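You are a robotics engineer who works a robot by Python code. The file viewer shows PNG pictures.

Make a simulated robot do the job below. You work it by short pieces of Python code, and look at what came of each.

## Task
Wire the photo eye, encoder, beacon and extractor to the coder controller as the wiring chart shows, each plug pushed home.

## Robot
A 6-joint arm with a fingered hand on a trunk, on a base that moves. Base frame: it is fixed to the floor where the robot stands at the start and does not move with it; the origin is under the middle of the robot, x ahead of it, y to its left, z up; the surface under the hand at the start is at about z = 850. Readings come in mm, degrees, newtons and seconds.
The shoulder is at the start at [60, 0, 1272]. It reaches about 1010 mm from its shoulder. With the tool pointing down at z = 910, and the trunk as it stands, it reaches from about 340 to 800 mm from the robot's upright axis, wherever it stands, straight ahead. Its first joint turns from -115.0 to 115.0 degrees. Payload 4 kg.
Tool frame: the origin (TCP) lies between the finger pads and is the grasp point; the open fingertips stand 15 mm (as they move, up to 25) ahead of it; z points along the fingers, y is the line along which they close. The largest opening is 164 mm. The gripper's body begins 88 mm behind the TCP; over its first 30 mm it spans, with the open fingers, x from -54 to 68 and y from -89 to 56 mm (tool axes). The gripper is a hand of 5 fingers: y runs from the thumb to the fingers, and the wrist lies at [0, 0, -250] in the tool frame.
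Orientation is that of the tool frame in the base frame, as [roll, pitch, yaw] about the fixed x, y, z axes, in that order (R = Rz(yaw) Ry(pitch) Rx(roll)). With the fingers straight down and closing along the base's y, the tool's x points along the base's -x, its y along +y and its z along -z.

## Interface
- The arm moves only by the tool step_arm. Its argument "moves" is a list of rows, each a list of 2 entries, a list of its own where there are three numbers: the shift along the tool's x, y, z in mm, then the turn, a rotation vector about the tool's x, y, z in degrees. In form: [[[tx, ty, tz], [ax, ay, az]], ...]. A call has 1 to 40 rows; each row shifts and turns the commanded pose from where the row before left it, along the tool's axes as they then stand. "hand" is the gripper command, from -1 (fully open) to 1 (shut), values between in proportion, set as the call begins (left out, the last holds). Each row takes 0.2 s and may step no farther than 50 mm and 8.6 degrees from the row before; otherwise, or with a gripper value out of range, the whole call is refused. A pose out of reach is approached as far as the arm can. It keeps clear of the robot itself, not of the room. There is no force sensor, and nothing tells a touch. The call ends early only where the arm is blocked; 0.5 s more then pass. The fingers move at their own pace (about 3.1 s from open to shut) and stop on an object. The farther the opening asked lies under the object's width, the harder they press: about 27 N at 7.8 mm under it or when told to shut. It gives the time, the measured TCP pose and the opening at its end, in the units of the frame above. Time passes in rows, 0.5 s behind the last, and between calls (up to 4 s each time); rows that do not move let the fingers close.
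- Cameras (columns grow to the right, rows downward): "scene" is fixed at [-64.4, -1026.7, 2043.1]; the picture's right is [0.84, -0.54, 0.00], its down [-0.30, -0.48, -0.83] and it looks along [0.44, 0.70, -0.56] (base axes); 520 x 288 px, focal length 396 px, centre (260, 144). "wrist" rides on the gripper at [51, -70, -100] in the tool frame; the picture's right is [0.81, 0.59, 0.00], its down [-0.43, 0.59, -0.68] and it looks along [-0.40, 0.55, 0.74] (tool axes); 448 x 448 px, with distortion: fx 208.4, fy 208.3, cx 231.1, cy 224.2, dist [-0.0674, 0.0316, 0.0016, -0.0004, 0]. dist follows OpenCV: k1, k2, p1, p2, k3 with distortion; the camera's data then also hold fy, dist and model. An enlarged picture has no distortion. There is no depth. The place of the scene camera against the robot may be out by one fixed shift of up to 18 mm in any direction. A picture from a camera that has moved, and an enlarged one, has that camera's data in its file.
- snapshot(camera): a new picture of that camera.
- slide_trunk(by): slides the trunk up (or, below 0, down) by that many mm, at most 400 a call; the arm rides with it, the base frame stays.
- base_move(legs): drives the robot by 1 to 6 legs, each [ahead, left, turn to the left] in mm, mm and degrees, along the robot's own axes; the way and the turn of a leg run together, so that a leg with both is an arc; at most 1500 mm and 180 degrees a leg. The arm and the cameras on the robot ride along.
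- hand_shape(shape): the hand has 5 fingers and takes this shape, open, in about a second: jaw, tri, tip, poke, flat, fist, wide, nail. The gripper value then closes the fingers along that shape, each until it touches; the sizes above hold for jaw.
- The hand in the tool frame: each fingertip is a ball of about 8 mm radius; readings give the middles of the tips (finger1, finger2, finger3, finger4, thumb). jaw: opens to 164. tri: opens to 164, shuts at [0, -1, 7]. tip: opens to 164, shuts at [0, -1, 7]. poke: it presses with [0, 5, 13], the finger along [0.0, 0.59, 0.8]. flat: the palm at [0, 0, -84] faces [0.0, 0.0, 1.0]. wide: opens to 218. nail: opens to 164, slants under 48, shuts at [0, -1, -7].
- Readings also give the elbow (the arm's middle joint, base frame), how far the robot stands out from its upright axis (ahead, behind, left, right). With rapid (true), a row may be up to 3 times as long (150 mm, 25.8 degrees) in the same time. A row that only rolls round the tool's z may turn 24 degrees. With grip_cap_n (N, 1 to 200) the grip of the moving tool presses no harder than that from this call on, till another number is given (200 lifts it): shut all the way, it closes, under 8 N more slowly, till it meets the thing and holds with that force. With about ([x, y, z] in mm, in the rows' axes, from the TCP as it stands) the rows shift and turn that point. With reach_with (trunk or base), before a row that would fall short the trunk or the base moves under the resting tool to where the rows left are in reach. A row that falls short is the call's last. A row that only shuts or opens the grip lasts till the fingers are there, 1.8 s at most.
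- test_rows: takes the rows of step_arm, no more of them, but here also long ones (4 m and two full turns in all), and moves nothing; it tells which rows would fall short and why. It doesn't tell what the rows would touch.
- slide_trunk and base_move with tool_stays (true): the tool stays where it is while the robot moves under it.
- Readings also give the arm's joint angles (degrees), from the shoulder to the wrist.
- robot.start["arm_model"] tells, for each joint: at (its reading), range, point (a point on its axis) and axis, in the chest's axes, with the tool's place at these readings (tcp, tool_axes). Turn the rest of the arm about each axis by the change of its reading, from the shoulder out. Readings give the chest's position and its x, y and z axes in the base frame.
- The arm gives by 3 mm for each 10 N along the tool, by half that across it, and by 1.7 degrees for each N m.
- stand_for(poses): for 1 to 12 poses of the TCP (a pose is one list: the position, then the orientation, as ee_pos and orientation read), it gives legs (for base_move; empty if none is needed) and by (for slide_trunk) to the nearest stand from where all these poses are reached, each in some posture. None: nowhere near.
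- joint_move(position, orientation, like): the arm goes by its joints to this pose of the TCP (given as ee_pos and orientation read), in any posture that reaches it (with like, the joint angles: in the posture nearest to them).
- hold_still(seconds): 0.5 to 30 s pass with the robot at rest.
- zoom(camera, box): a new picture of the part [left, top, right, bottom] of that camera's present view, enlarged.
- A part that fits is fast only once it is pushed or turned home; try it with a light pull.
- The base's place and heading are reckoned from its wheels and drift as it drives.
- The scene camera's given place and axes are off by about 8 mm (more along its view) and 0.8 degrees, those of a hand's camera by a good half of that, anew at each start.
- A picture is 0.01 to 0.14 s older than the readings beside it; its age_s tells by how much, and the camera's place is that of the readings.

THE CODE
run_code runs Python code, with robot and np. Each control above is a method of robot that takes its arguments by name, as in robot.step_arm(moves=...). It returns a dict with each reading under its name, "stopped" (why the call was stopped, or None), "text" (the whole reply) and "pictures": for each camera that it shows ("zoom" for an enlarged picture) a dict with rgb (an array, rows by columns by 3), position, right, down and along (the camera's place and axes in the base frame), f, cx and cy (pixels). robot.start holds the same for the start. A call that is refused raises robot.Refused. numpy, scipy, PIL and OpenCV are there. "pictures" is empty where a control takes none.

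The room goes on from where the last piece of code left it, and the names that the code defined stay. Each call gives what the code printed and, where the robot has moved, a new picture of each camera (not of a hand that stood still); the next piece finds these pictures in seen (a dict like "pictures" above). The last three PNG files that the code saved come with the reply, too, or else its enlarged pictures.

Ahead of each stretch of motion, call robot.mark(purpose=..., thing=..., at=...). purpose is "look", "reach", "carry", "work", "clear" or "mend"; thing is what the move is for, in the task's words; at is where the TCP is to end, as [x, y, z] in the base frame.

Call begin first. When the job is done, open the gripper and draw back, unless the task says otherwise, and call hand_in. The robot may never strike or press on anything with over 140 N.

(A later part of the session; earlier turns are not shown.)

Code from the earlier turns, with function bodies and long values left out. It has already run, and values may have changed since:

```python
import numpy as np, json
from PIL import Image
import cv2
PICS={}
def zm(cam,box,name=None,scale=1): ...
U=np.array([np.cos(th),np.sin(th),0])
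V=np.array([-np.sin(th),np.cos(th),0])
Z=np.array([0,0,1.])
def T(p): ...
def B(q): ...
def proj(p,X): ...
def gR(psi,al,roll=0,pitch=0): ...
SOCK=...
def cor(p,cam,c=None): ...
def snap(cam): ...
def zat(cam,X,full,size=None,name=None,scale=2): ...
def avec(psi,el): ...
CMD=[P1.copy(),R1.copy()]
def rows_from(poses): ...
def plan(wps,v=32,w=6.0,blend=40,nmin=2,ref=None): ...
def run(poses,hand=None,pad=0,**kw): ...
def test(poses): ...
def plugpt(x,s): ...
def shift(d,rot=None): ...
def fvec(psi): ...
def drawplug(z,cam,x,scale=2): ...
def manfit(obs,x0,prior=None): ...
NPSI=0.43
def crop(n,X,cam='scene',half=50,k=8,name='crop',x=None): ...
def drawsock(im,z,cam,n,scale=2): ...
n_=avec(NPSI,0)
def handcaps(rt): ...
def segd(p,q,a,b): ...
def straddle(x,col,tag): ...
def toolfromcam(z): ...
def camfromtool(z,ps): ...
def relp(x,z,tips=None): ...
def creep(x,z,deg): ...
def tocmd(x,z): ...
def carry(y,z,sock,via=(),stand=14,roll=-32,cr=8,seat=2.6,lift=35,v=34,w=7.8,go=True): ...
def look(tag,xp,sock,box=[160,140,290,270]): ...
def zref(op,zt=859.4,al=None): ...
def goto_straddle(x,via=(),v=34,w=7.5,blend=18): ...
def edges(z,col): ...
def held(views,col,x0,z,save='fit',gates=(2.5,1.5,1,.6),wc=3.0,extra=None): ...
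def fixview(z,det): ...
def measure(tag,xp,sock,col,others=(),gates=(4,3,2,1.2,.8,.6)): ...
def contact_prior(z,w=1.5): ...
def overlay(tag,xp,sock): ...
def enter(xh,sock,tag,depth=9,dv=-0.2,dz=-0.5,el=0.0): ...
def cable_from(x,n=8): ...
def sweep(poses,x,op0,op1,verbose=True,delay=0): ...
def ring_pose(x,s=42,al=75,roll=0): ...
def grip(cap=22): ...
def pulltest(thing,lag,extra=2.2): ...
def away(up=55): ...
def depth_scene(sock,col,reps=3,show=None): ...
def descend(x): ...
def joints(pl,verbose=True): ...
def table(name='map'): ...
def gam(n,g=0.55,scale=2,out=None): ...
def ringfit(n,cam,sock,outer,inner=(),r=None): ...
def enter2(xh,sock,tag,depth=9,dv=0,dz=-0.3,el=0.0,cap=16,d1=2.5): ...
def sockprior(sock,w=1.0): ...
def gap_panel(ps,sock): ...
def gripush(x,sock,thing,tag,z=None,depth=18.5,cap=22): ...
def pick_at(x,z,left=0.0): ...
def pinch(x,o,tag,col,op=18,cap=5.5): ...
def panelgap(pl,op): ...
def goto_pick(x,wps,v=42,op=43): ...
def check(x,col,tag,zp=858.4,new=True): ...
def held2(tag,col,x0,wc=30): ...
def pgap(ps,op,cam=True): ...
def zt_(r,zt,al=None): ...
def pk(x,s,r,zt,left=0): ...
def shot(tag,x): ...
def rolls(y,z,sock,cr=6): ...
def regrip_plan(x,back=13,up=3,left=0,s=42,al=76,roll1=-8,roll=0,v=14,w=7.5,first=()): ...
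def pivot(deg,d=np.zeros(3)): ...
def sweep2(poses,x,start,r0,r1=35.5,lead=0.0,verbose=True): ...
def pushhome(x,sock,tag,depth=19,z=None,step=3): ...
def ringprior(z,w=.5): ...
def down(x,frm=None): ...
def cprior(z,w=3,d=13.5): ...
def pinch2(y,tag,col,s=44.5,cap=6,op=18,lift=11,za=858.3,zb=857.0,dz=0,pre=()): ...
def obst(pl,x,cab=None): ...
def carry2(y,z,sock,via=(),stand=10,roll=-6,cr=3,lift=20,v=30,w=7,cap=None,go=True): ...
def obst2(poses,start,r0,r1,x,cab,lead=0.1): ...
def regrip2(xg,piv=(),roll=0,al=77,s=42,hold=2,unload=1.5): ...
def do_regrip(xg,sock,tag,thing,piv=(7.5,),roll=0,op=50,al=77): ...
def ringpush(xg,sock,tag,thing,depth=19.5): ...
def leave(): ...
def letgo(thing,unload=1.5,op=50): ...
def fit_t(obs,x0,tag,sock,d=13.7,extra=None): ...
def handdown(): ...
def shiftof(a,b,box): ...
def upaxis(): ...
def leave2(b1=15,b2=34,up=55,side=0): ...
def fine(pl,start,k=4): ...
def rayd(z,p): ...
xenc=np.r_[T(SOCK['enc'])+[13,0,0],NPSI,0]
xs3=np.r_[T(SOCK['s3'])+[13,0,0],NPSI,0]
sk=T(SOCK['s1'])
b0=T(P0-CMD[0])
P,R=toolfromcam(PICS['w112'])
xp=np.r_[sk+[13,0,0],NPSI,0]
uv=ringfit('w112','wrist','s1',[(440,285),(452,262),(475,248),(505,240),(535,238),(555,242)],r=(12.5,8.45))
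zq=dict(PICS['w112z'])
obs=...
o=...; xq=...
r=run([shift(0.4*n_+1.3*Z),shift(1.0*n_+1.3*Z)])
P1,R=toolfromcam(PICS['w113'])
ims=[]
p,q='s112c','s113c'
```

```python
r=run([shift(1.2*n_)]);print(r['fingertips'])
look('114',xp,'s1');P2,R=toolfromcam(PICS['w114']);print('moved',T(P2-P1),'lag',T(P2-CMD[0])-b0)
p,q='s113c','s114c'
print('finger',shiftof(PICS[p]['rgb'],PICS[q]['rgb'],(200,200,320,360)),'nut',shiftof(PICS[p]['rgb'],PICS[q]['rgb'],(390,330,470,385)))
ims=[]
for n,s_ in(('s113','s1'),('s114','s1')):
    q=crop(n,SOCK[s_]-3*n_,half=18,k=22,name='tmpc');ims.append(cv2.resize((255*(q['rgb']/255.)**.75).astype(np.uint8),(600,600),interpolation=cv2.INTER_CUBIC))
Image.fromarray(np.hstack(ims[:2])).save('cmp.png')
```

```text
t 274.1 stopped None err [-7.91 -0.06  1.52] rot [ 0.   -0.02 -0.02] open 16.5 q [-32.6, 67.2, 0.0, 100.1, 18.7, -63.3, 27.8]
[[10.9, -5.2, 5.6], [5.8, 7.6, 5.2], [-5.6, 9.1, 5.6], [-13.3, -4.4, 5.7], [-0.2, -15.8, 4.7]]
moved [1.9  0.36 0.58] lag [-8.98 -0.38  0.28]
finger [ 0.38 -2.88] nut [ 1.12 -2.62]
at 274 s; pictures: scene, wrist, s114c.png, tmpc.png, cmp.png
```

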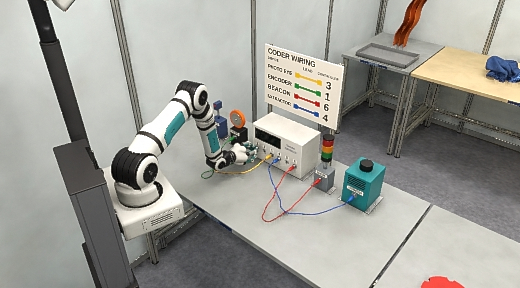

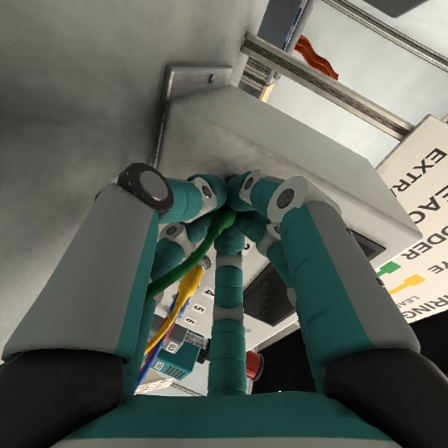

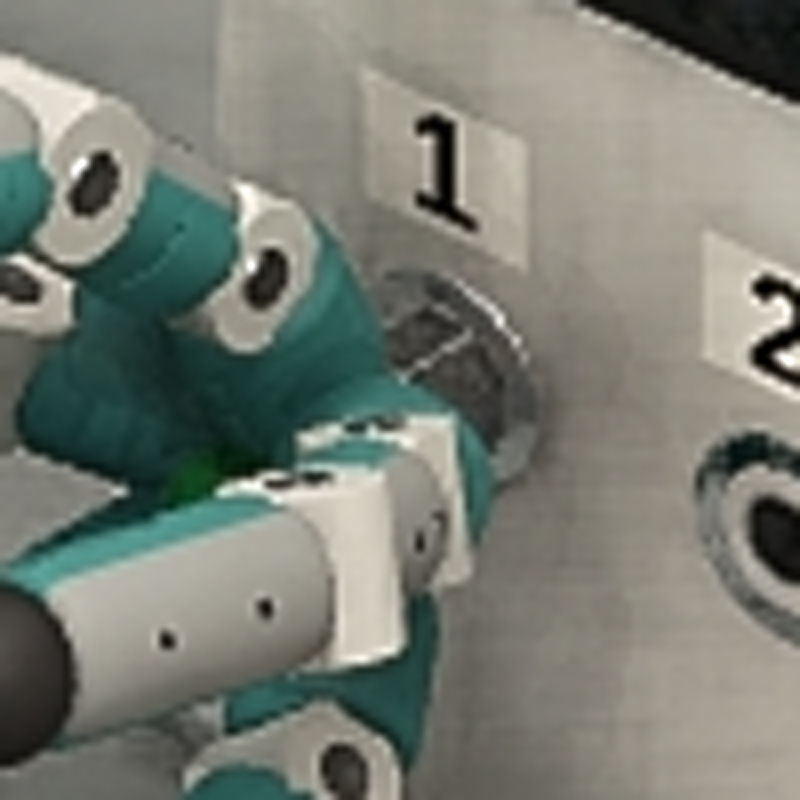

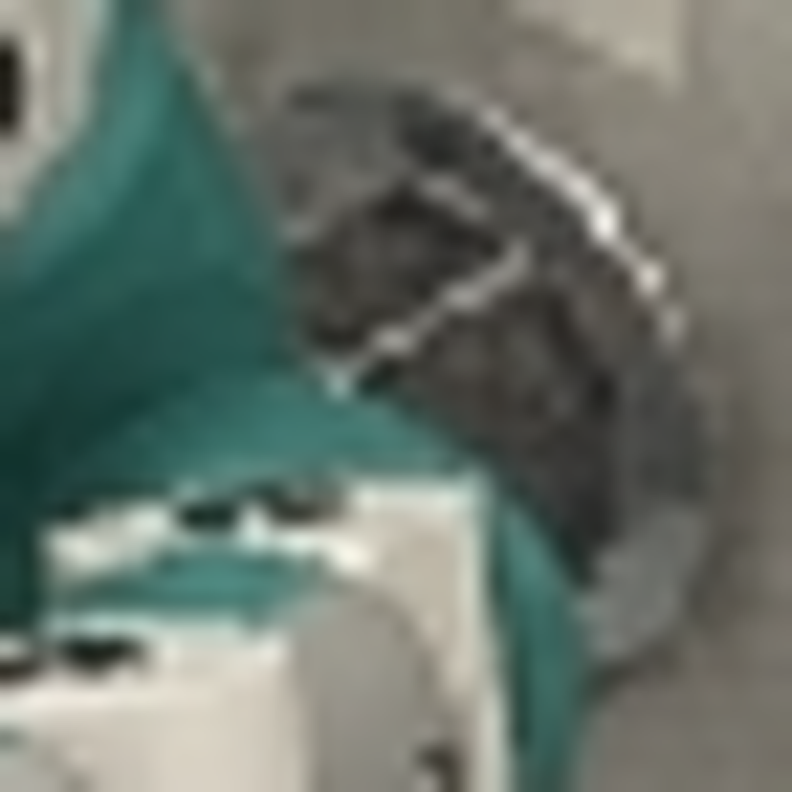

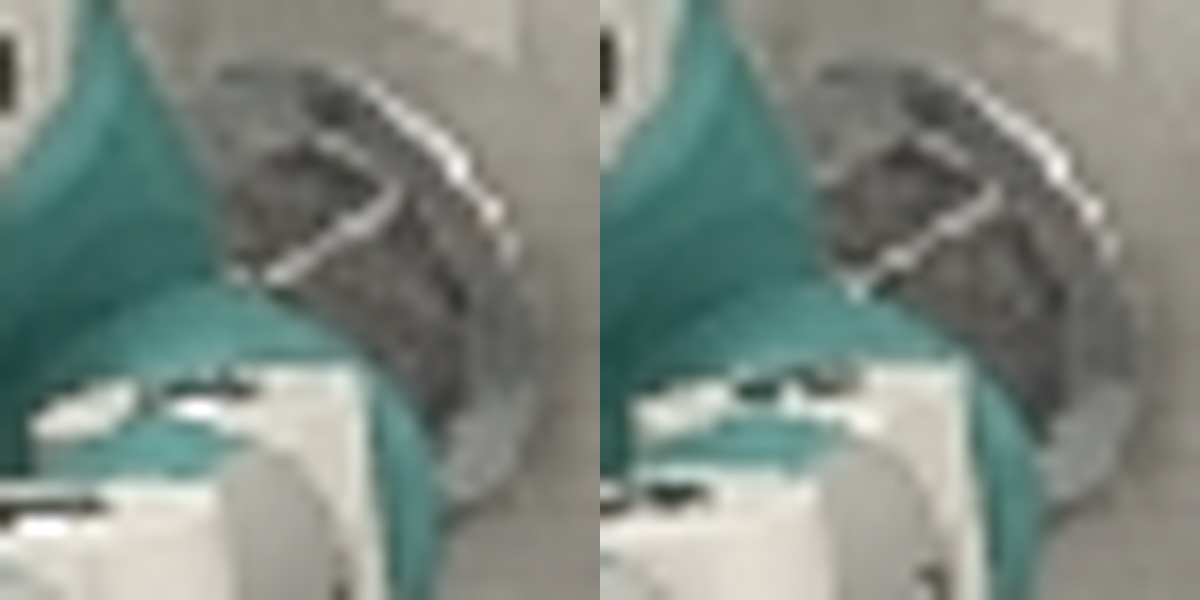

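```python
r=pulltest('green plug in socket 1',8.8,2.2)
look('115',xp,'s1');P3,R=toolfromcam(PICS['w115']);print('moved',T(P3-P2),'lag',T(P3-CMD[0])-b0)
p,q='s114c','s115c'
print('finger',shiftof(PICS[p]['rgb'],PICS[q]['rgb'],(200,200,320,360)),'nut',shiftof(PICS[p]['rgb'],PICS[q]['rgb'],(390,330,470,385)))
ims=[]
for n,s_ in(('s114','s1'),('s115','s1')):
    q=crop(n,SOCK[s_]-3*n_,half=18,k=22,name='tmpc');ims.append(cv2.resize((255*(q['rgb']/255.)**.75).astype(np.uint8),(600,600),interpolation=cv2.INTER_CUBIC))
Image.fromarray(np.hstack(ims[:2])).save('cmp.png')
```

```text
t 274.9 stopped None err [1.52 0.37 2.02] rot [ 0.   -0.02 -0.02] open 16.5 q [-32.6, 66.8, 0.0, 100.9, 18.6, -63.9, 28.0]
moved [-1.16 -0.29  0.32] lag [ 0.85 -0.6   0.61]
finger [-2.38  0.62] nut [ 1.38 -0.88]
at 275 s; pictures: scene, wrist, s115c.png, tmpc.png, cmp.png
```

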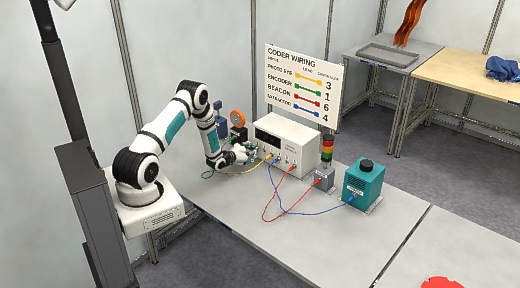

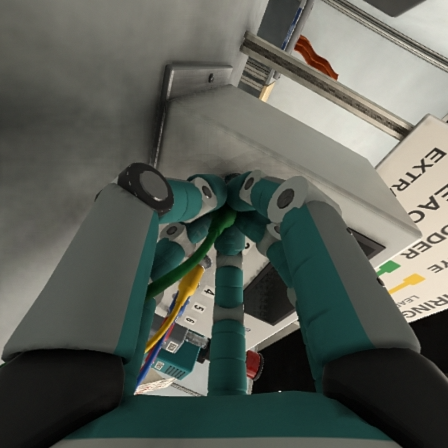

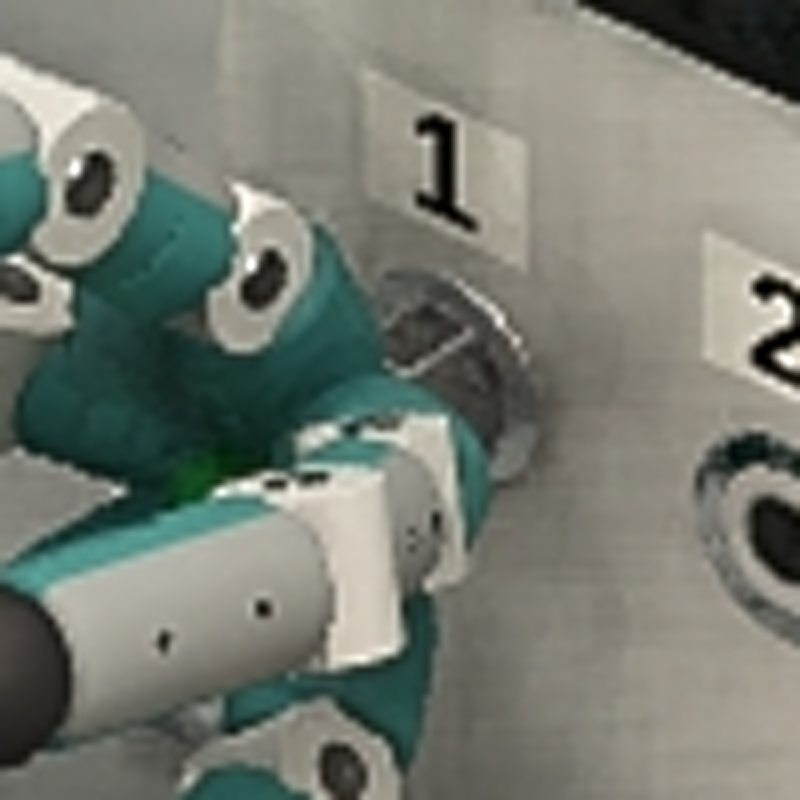

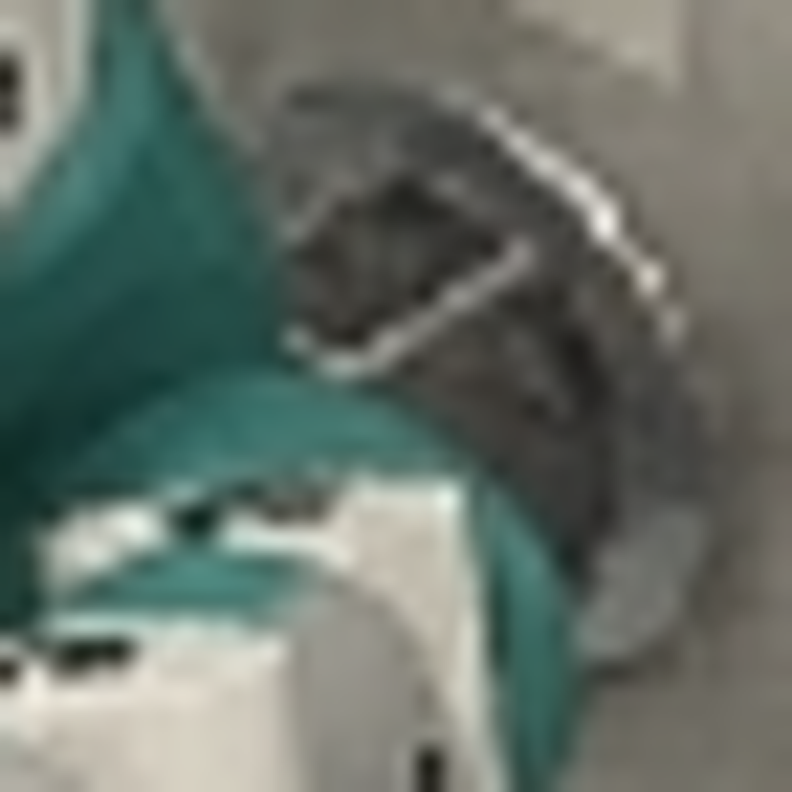

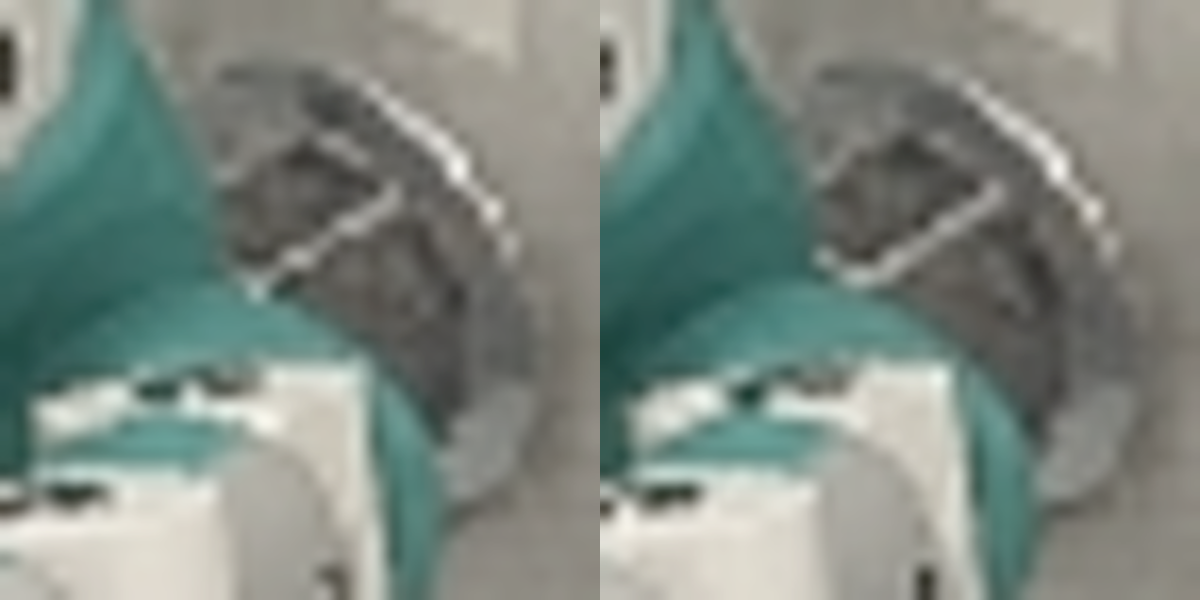

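```python
def superres(sock,reps=10,N=640,span=64):
    F=snap('scene');acc=0;rng=np.random.default_rng(1);ref=None
    for i in range(reps):
        z=zat('scene',SOCK[sock]-20*n_+rng.uniform(-12,12,3),F)
        X=SOCK[sock]-17*n_;zc=cor(z,'scene');c=proj(zc,X)[0];mm=((X-zc['position'])@zc['along'])/zc['f'];k=N/(span/mm)
        M=np.array([[k,0,N/2-.5-(c[0]-.5)*k],[0,k,N/2-.5-(c[1]-.5)*k]])
        acc=acc+cv2.warpAffine(z['rgb'].astype(np.float32),M,(N,N),flags=cv2.INTER_CUBIC)
        if ref is None: ref=dict(z,f=z['f']*k,cx=(z['cx']-c[0])*k+N/2,cy=(z['cy']-c[1])*k+N/2)
    ref['rgb']=np.clip(acc/reps,0,255).astype(np.uint8);PICS['sr'+sock]=ref;return ref
tiles=[]
for s_ in('s3','s4','s6','be','ex','enc'):
    q=superres(s_);im=q['rgb'].copy();tiles.append(im)
Image.fromarray(np.vstack([np.hstack(tiles[:3]),np.hstack(tiles[3:])])).save('sr.png')
```

```text
at 275 s; pictures: sr.png
```

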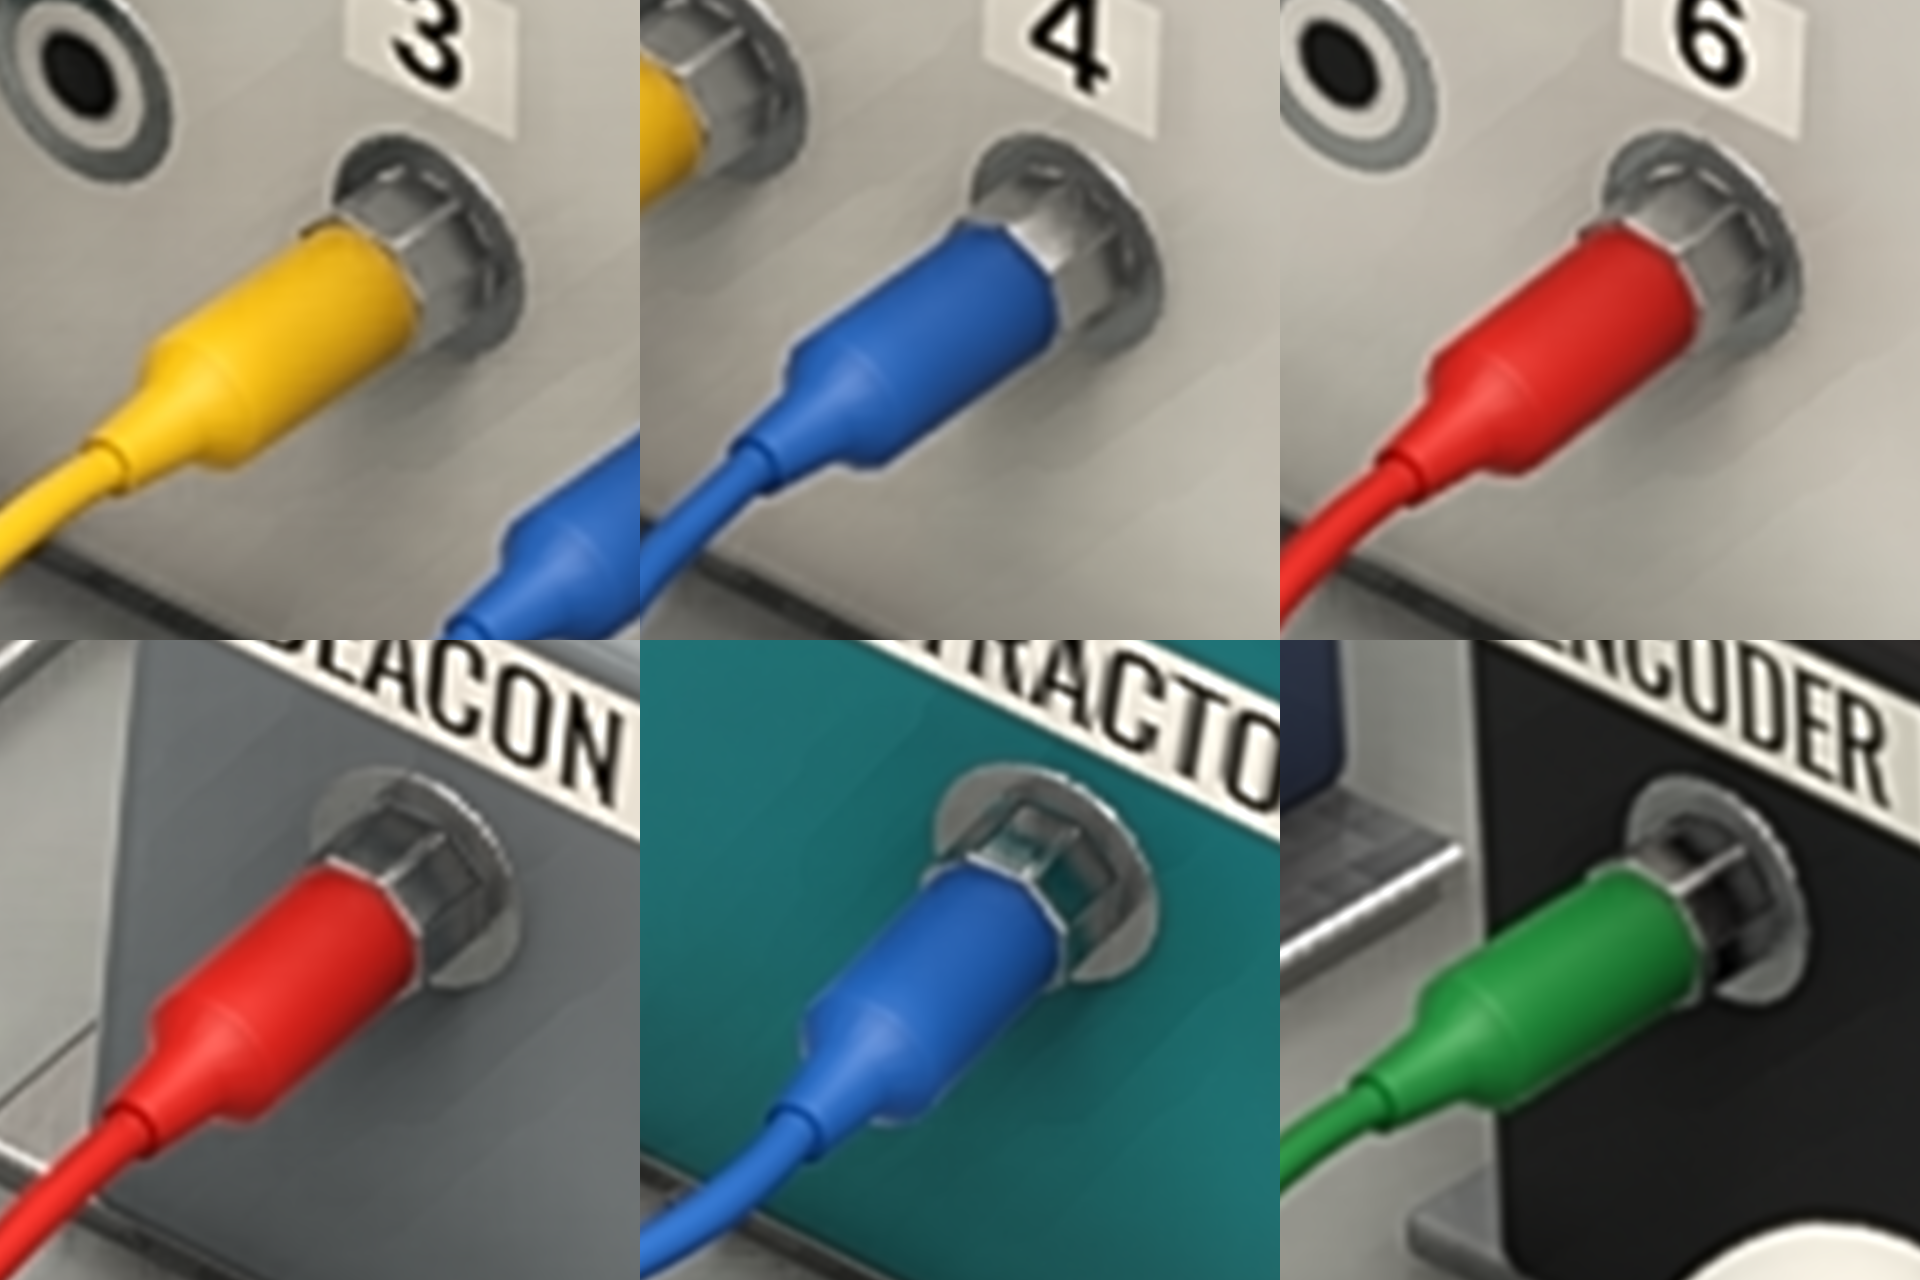

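```python
def drawm(q,x,sock):
    zc=cor(q,'scene');im=q['rgb'].copy();tip,a=B(x[:3]),avec(x[3],x[4]);l=np.cross(Z,a);l/=np.linalg.norm(l);u_=np.cross(a,l);th=np.linspace(0,2*np.pi,90)
    for c,r_,col in((tip-62.6*a,3.38,(0,255,255)),(tip-23.8*a,7.55,(0,255,255)),(tip-48.7*a,7.55,(0,255,255)),(SOCK[sock],12.5,(255,0,255))):
        p=np.array([proj(zc,c+r_*(np.cos(t)*l+np.sin(t)*u_))[0] for t in th])-.5
        for pp in p[::2]: cv2.circle(im,tuple(np.round(pp*8).astype(int)),8,col,-1,cv2.LINE_AA,3)
    return im
tiles=[drawm(PICS['sr'+s_],np.r_[T(SOCK[s_]+13*n_),NPSI,0],s_) for s_ in('s3','s4','s6','be','ex','enc')]
Image.fromarray(np.vstack([np.hstack(tiles[:3]),np.hstack(tiles[3:])])).save('sr.png')
zc=cor(PICS['srs4'],'scene');print(proj(zc,SOCK['s4']+n_)[0]-proj(zc,SOCK['s4'])[0])
```

```text
[ 6.19 -4.44]
at 275 s; pictures: sr.png
```

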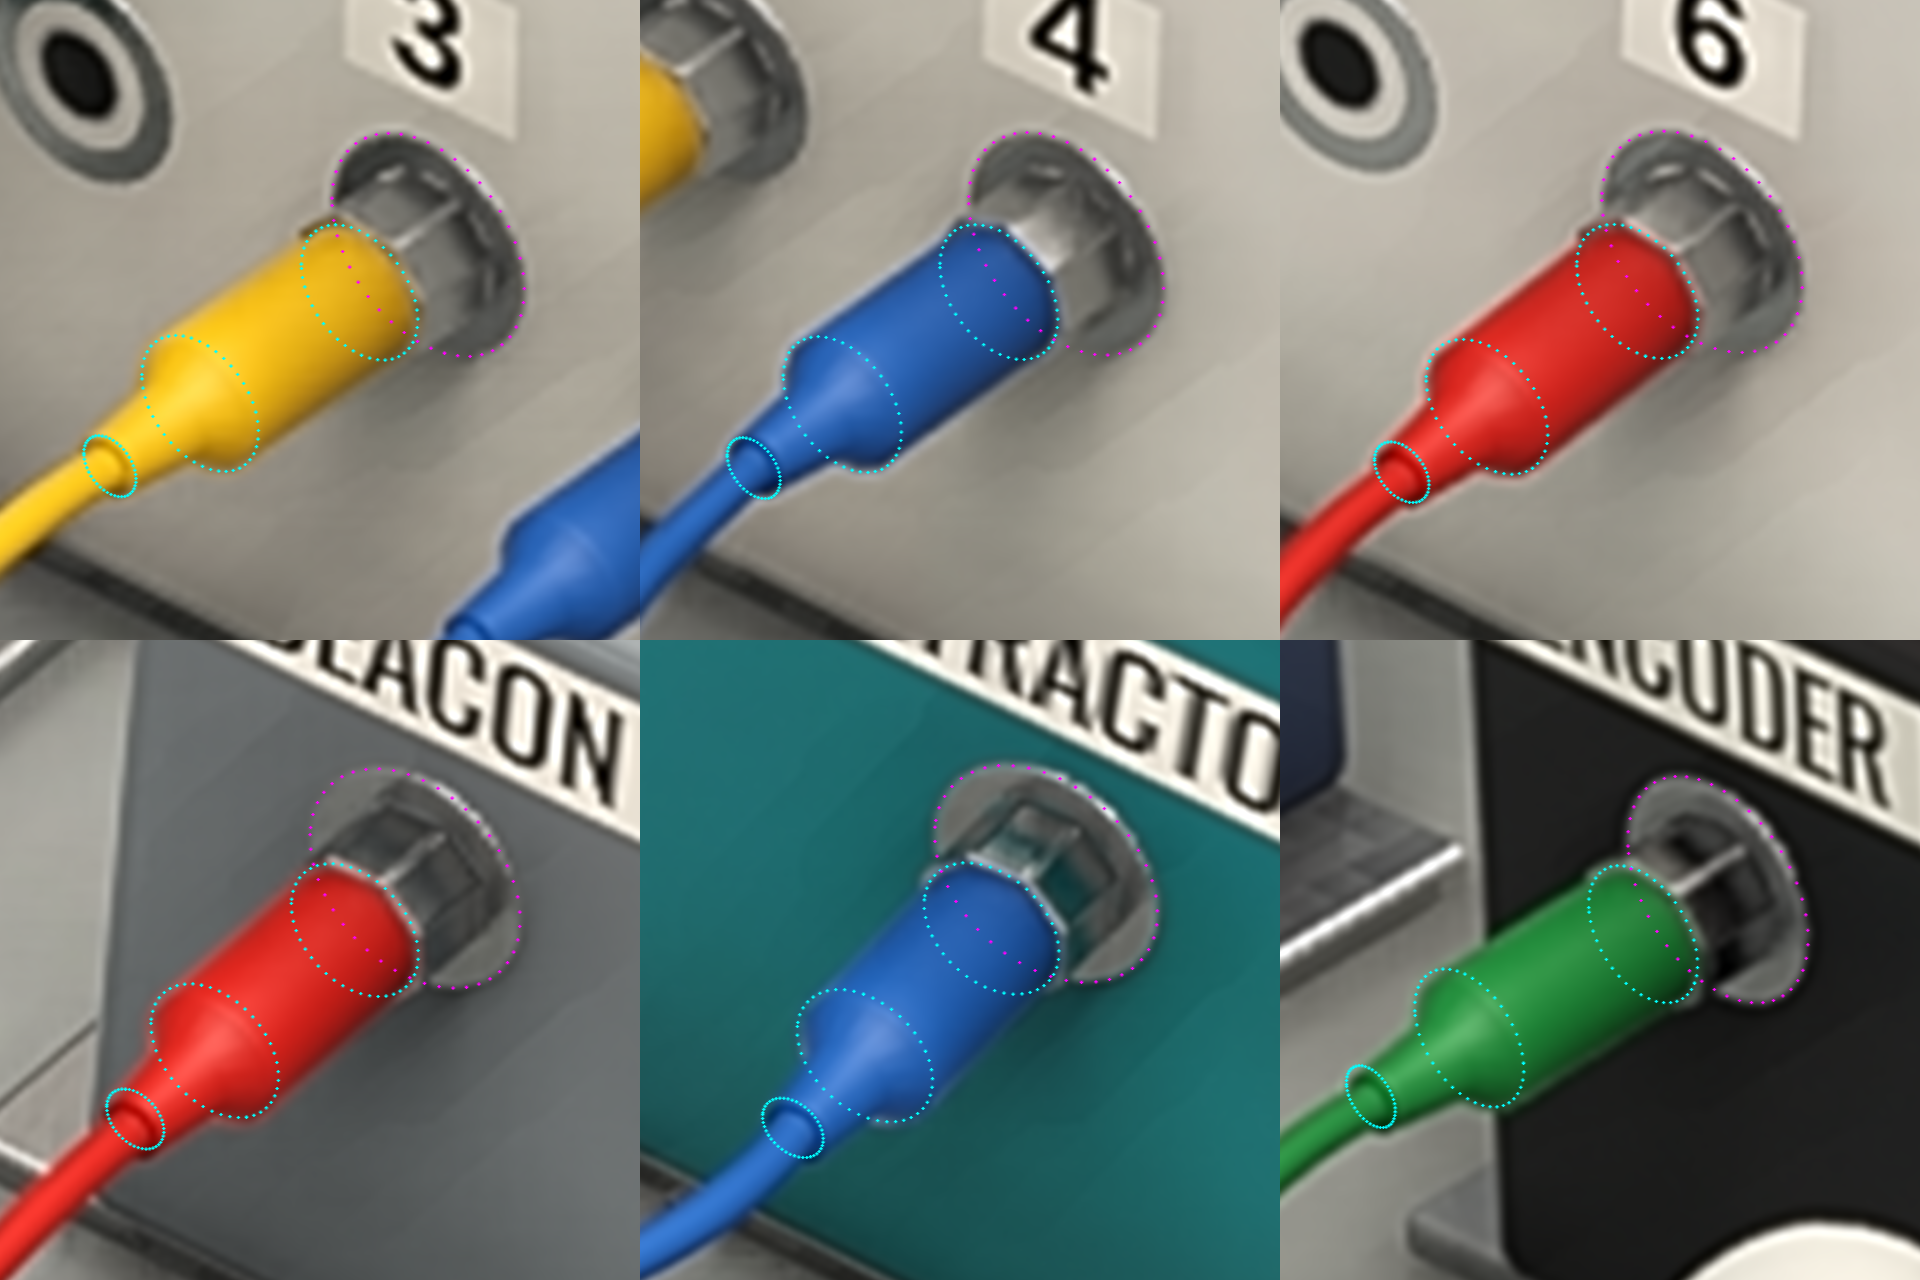

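```python
old=tuple(c.copy() for c in CMD);CMD[0],CMD[1]=shift(0.2*n_);st=tuple(c.copy() for c in CMD)
endp=(B(np.array([640,115,1040.])),gR(0,58))
pl=plan(leave2(22,40,62)+[endp],v=32,w=6,blend=14)
CMD[0],CMD[1]=old
o=joints(pl);fp=fine(pl,st,2)
def obst3(poses,x,cab,r0=33,dt=.1):
    out=[]
    for i,(P,R) in enumerate(poses):
        rr=[min(90,r0+26.5*(i+1)*dt+4)]*5;caps=[(P+R@a,P+R@b,r_) for a,b,r_ in handcaps(rr)+[(np.array([51,-70,-100.]),np.array([51,-70,-125.]),22)]]
        out.append([min(segd(plugpt(x,13),plugpt(x,55),a,b)-7.6-r_ for a,b,r_ in caps),min(segd(cab[k],cab[k+1],a,b)-2.3-r_ for a,b,r_ in caps for k in range(len(cab)-1)),min(min(a[2],b[2])-r_-850.8 for a,b,r_ in caps),min(855-max(a@U,b@U)-r_ for a,b,r_ in caps)])
    return np.round(out).astype(int).T
print(obst3(fp,xp,cable_from(xp)));print(obst3(fp,xs3,cable_from(xs3))[:2]);print(obst3(fp,xenc,cable_from(xenc))[:2]);test(pl)
```

```text
[[-33 -34 -34 -35 -36 -37 -38 -39 -40 -40]
 [ 66  64  60  55  50  45  40  34  31  29]
 [103 106 111 115 121 126 131 136 138 140]
 [ 19  19  20  21  22  23  24  26  27  27]
 [-65 -66 -66 -65 -62 -59 -56 -52 -49 -48]
 [ 28  29  28  28  29  30  30  30  30  30]
 [  0   0   0   0   0   0   0   0   0   0]]
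[[ 20  22  23  25  24  27  34  44  58  72  87 103 118 134 150 167 178 189 195 202]
 [ 19  20  23  23  18  19  24  32  40  50  61  73  85  99 113 127 137 146 151 156]
 [ 19  19  23  27  39  51  62  72  78  83  88  92  96 100 105 109 111 114 114 114]
 [ 15  19  25  31  36  40  45  51  62  72  83  94 104 115 125 135 141 148 150 152]]
[[ 33  33  37  41  49  52  56  62  72  83  96 110 124 139 154 167 175 183 187 191]
 [ 37  37  38  38  41  43  47  54  59  65  73  82  93 105 117 130 139 148 152 156]]
[[ 81  82  83  84  88  94 101 107 113 120 128 136 146 156 166 177 185 192 195 199]
 [ 59  61  66  71  80  89 100 104 108 112 116 121 127 135 144 154 161 169 172 175]]
every row is in reach
fingertips at the last pose, as now bent (base frame): [[585.0, 304.0, 1040.0], [591.0, 293.0, 1047.0], [592.0, 283.0, 1041.0], [584.0, 281.0, 1028.0], [577.0, 299.0, 1027.0]]
at 275 s; pictures: scene, wrist
```

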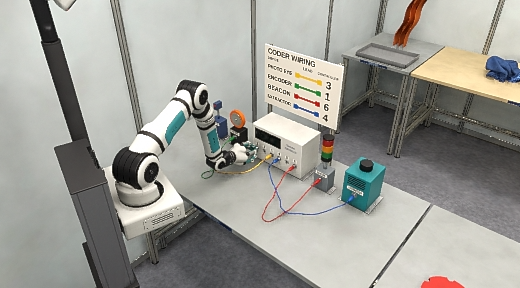

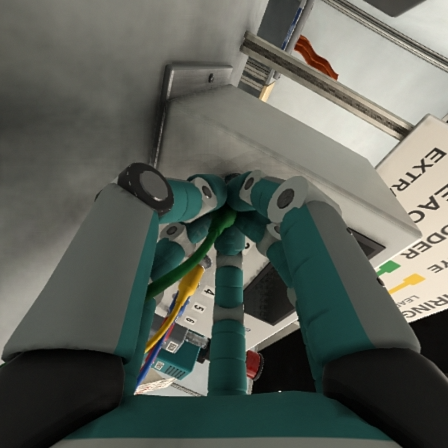

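```python
print(robot.start['arm_model']['range'])
letgo('green plug in socket 1',unload=1.1)
endp=(B(np.array([625,110,1015.])),gR(0,52))
pl=plan(leave2(22,40,62)+[endp],v=32,w=6,blend=14)
o=joints(pl);fp=fine(pl,tuple(CMD),2);g=obst3(fp,xp,cable_from(xp));print(g.min(1));assert g.min()>8
t_=robot.test_rows(moves=rows_from(pl));print(t_['text'][:200]);assert 'every row is in reach' in t_['text']
robot.mark(purpose='clear',thing='green plug in socket 1',at=pl[-1][0].tolist())
r=run(pl,hand=-1);print(r['fingertips'])
tiles=[]
for s_ in('pe','enc','s1','s3','s4','s6','be','ex'):
    q=superres(s_);tiles.append(cv2.resize(drawm(q,np.r_[T(SOCK[s_]+13*n_),NPSI,0],s_),(500,500),interpolation=cv2.INTER_AREA))
Image.fromarray(np.vstack([np.hstack(tiles[:4]),np.hstack(tiles[4:])])).save('sr.png')
z=zm('scene',[170,35,400,235],'final',3)
```

```text
[[-112.0, 112.0], [-18.0, 155.0], [0.0, 0.0], [2.0, 147.0], [-164.0, 164.0], [-81.0, 81.0], [-172.0, 172.0]]
t 276.0 stopped None err [-0.78 -0.02  0.72] rot [-0.02  0.15  0.18] open 50.7 q [-32.6, 66.8, 0.0, 101.2, 18.7, -64.0, 28.0]
[[31.9, -9.8, 7.1], [19.8, 26.8, 7.0], [-20.3, 26.6, 6.6], [-31.7, -10.3, 7.2], [0.0, -33.1, 6.9]]
[[-33 -34 -34 -35 -36 -37 -38 -39 -39 -40]
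 [ 67  64  59  54  49  44  40  35  31  30]
 [103 106 111 116 122 127 132 136 139 140]
 [ 19  20  20  21  22  23  25  26  27  27]
 [-65 -66 -66 -64 -61 -57 -53 -48 -44 -43]
 [ 28  29  28  28  29  30  30  30  30  30]
 [  0   0   0   0   0   0   0   0   0   0]]
[20 18 19 15]
every row is in reach
fingertips at the last pose, as now bent (base frame): [[572.0, 315.0, 1020.0], [594.0, 289.0, 1038.0], [589.0, 254.0, 1020.0], [563.0, 260.0, 990.0], [553.0, 297.0, 991.0]]
t 278.5 stopped None err [-0.47  1.09  1.7 ] rot [-0.1  -0.08 -0.3 ] open 164.1 q [-39.5, 29.2, 0.0, 139.9, 27.7, -42.3, 29.6]
[[85.8, -28.3, 6.4], [53.2, 74.1, 7.6], [-53.0, 73.0, 6.7], [-85.2, -27.7, 6.2], [0.1, -91.7, 7.4]]
at 278 s; pictures: scene, wrist, sr.png, final.png
```

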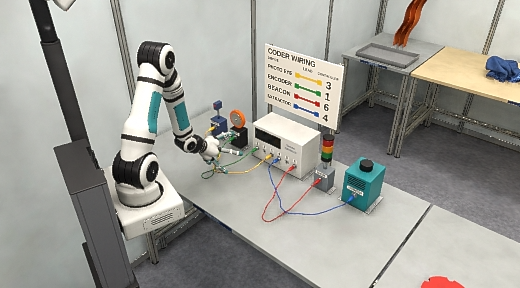

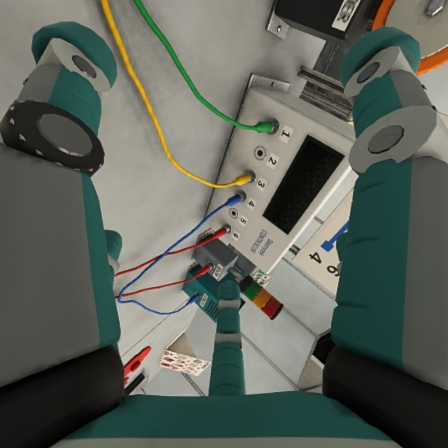

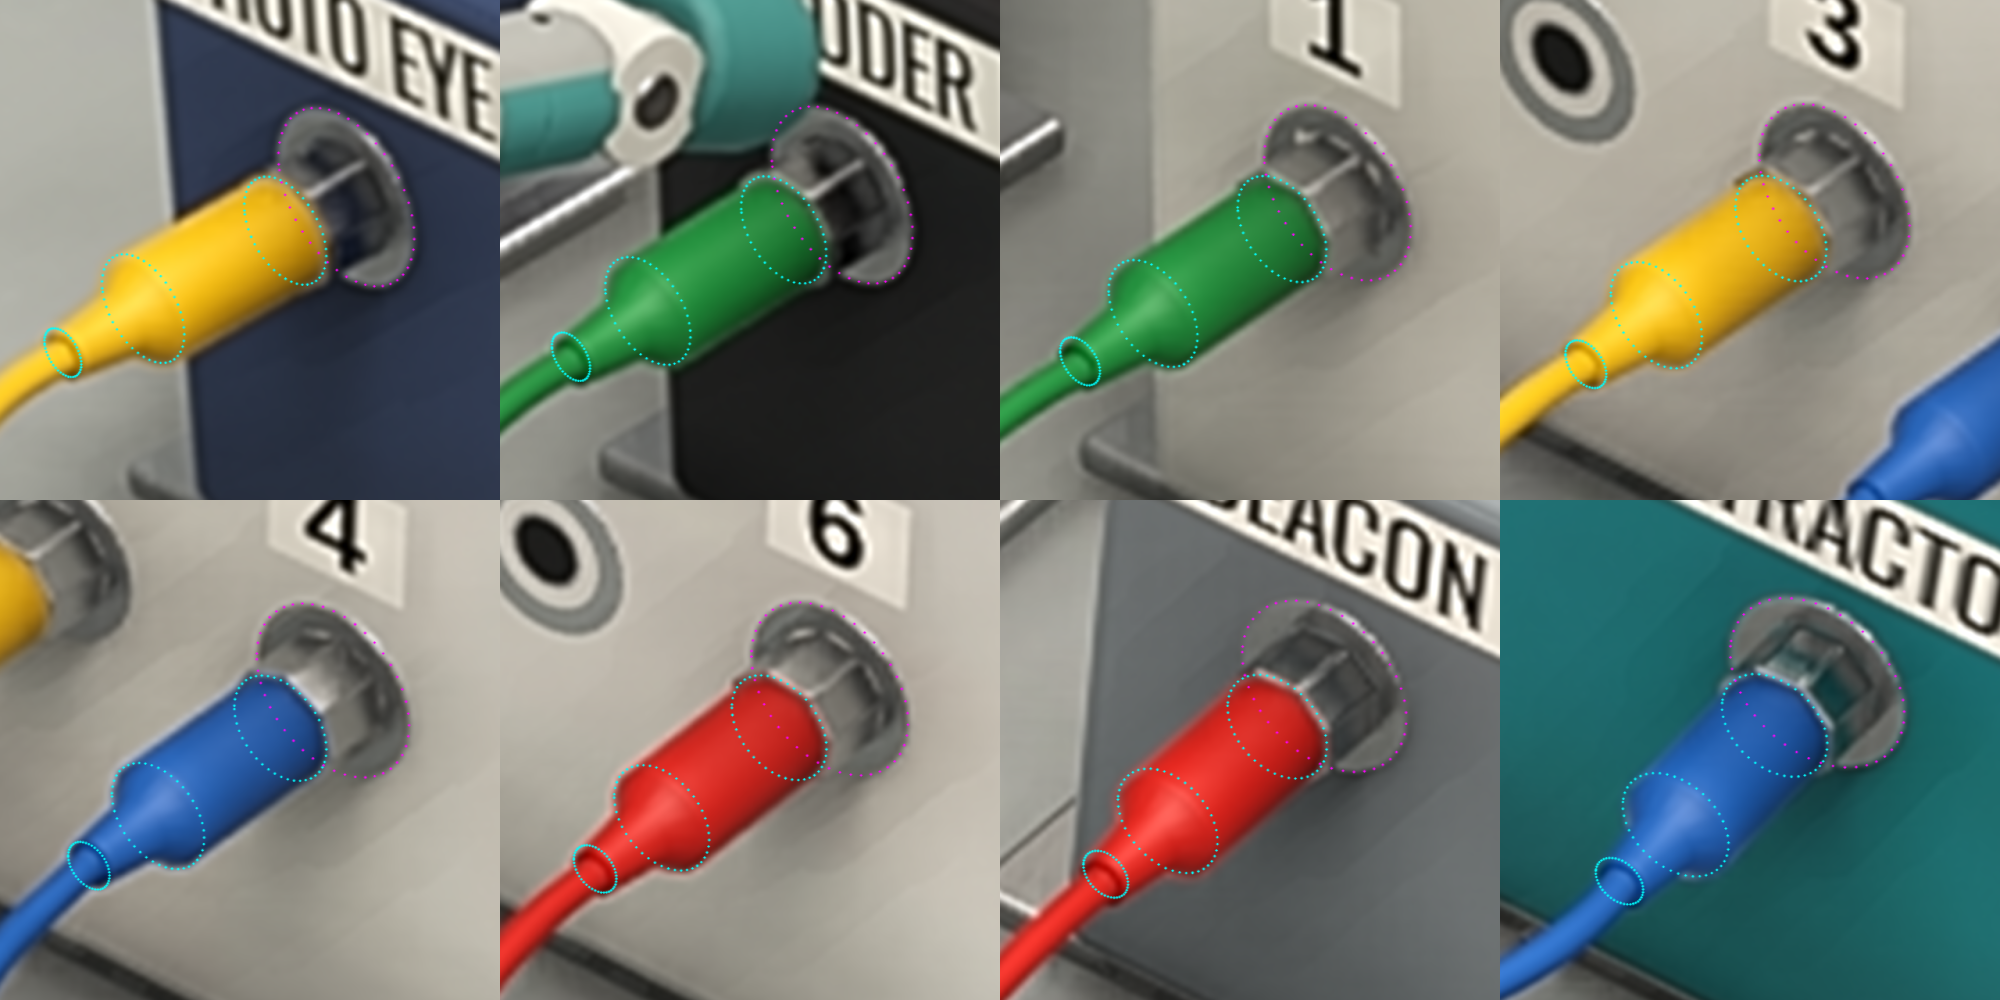

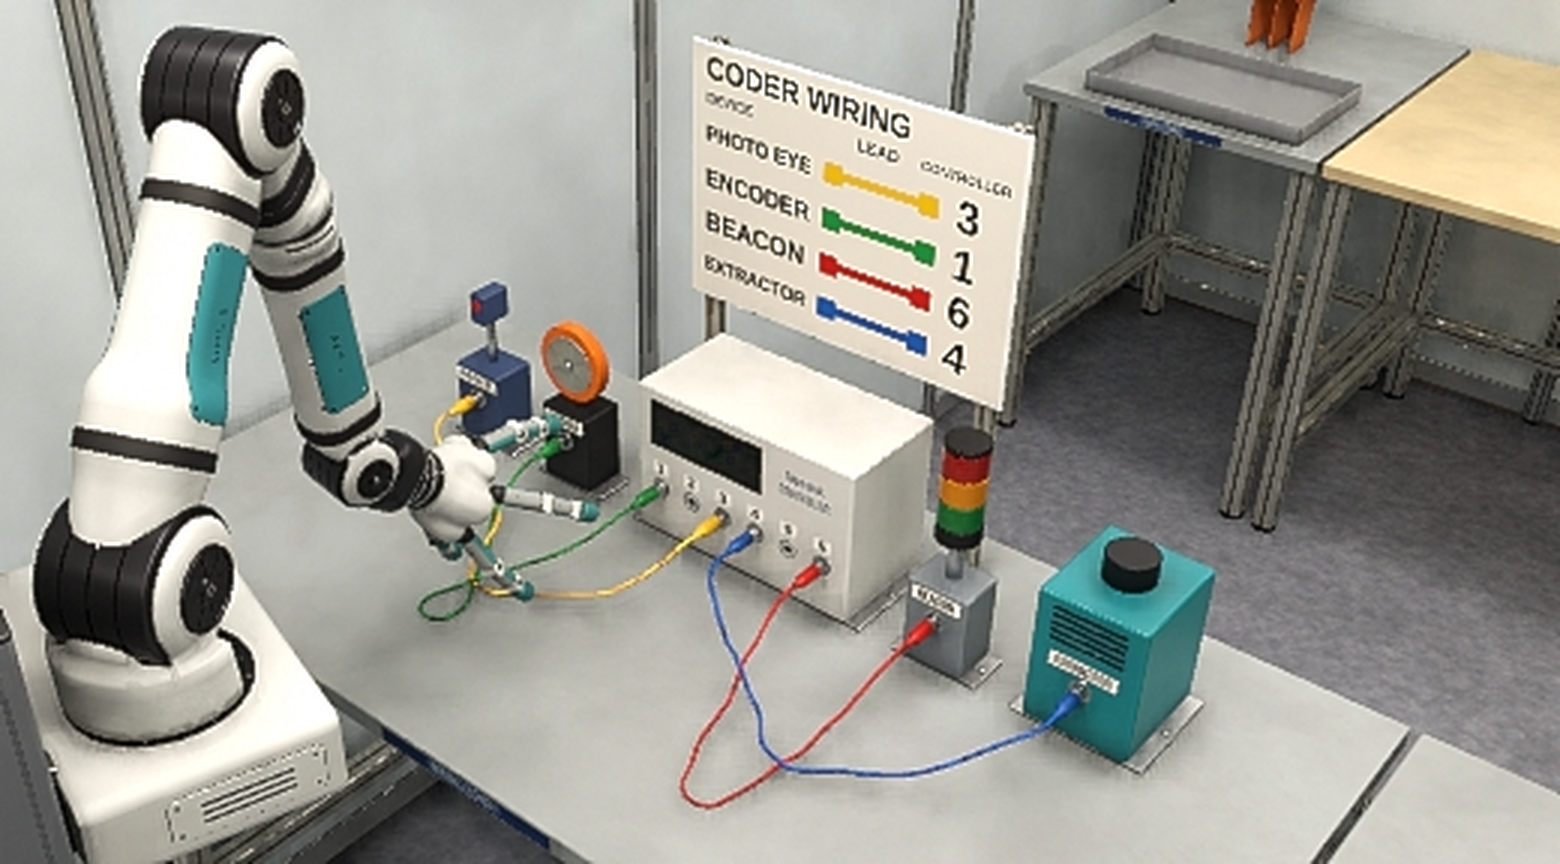

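Request:
hand_in()

```text
Handed in.
```

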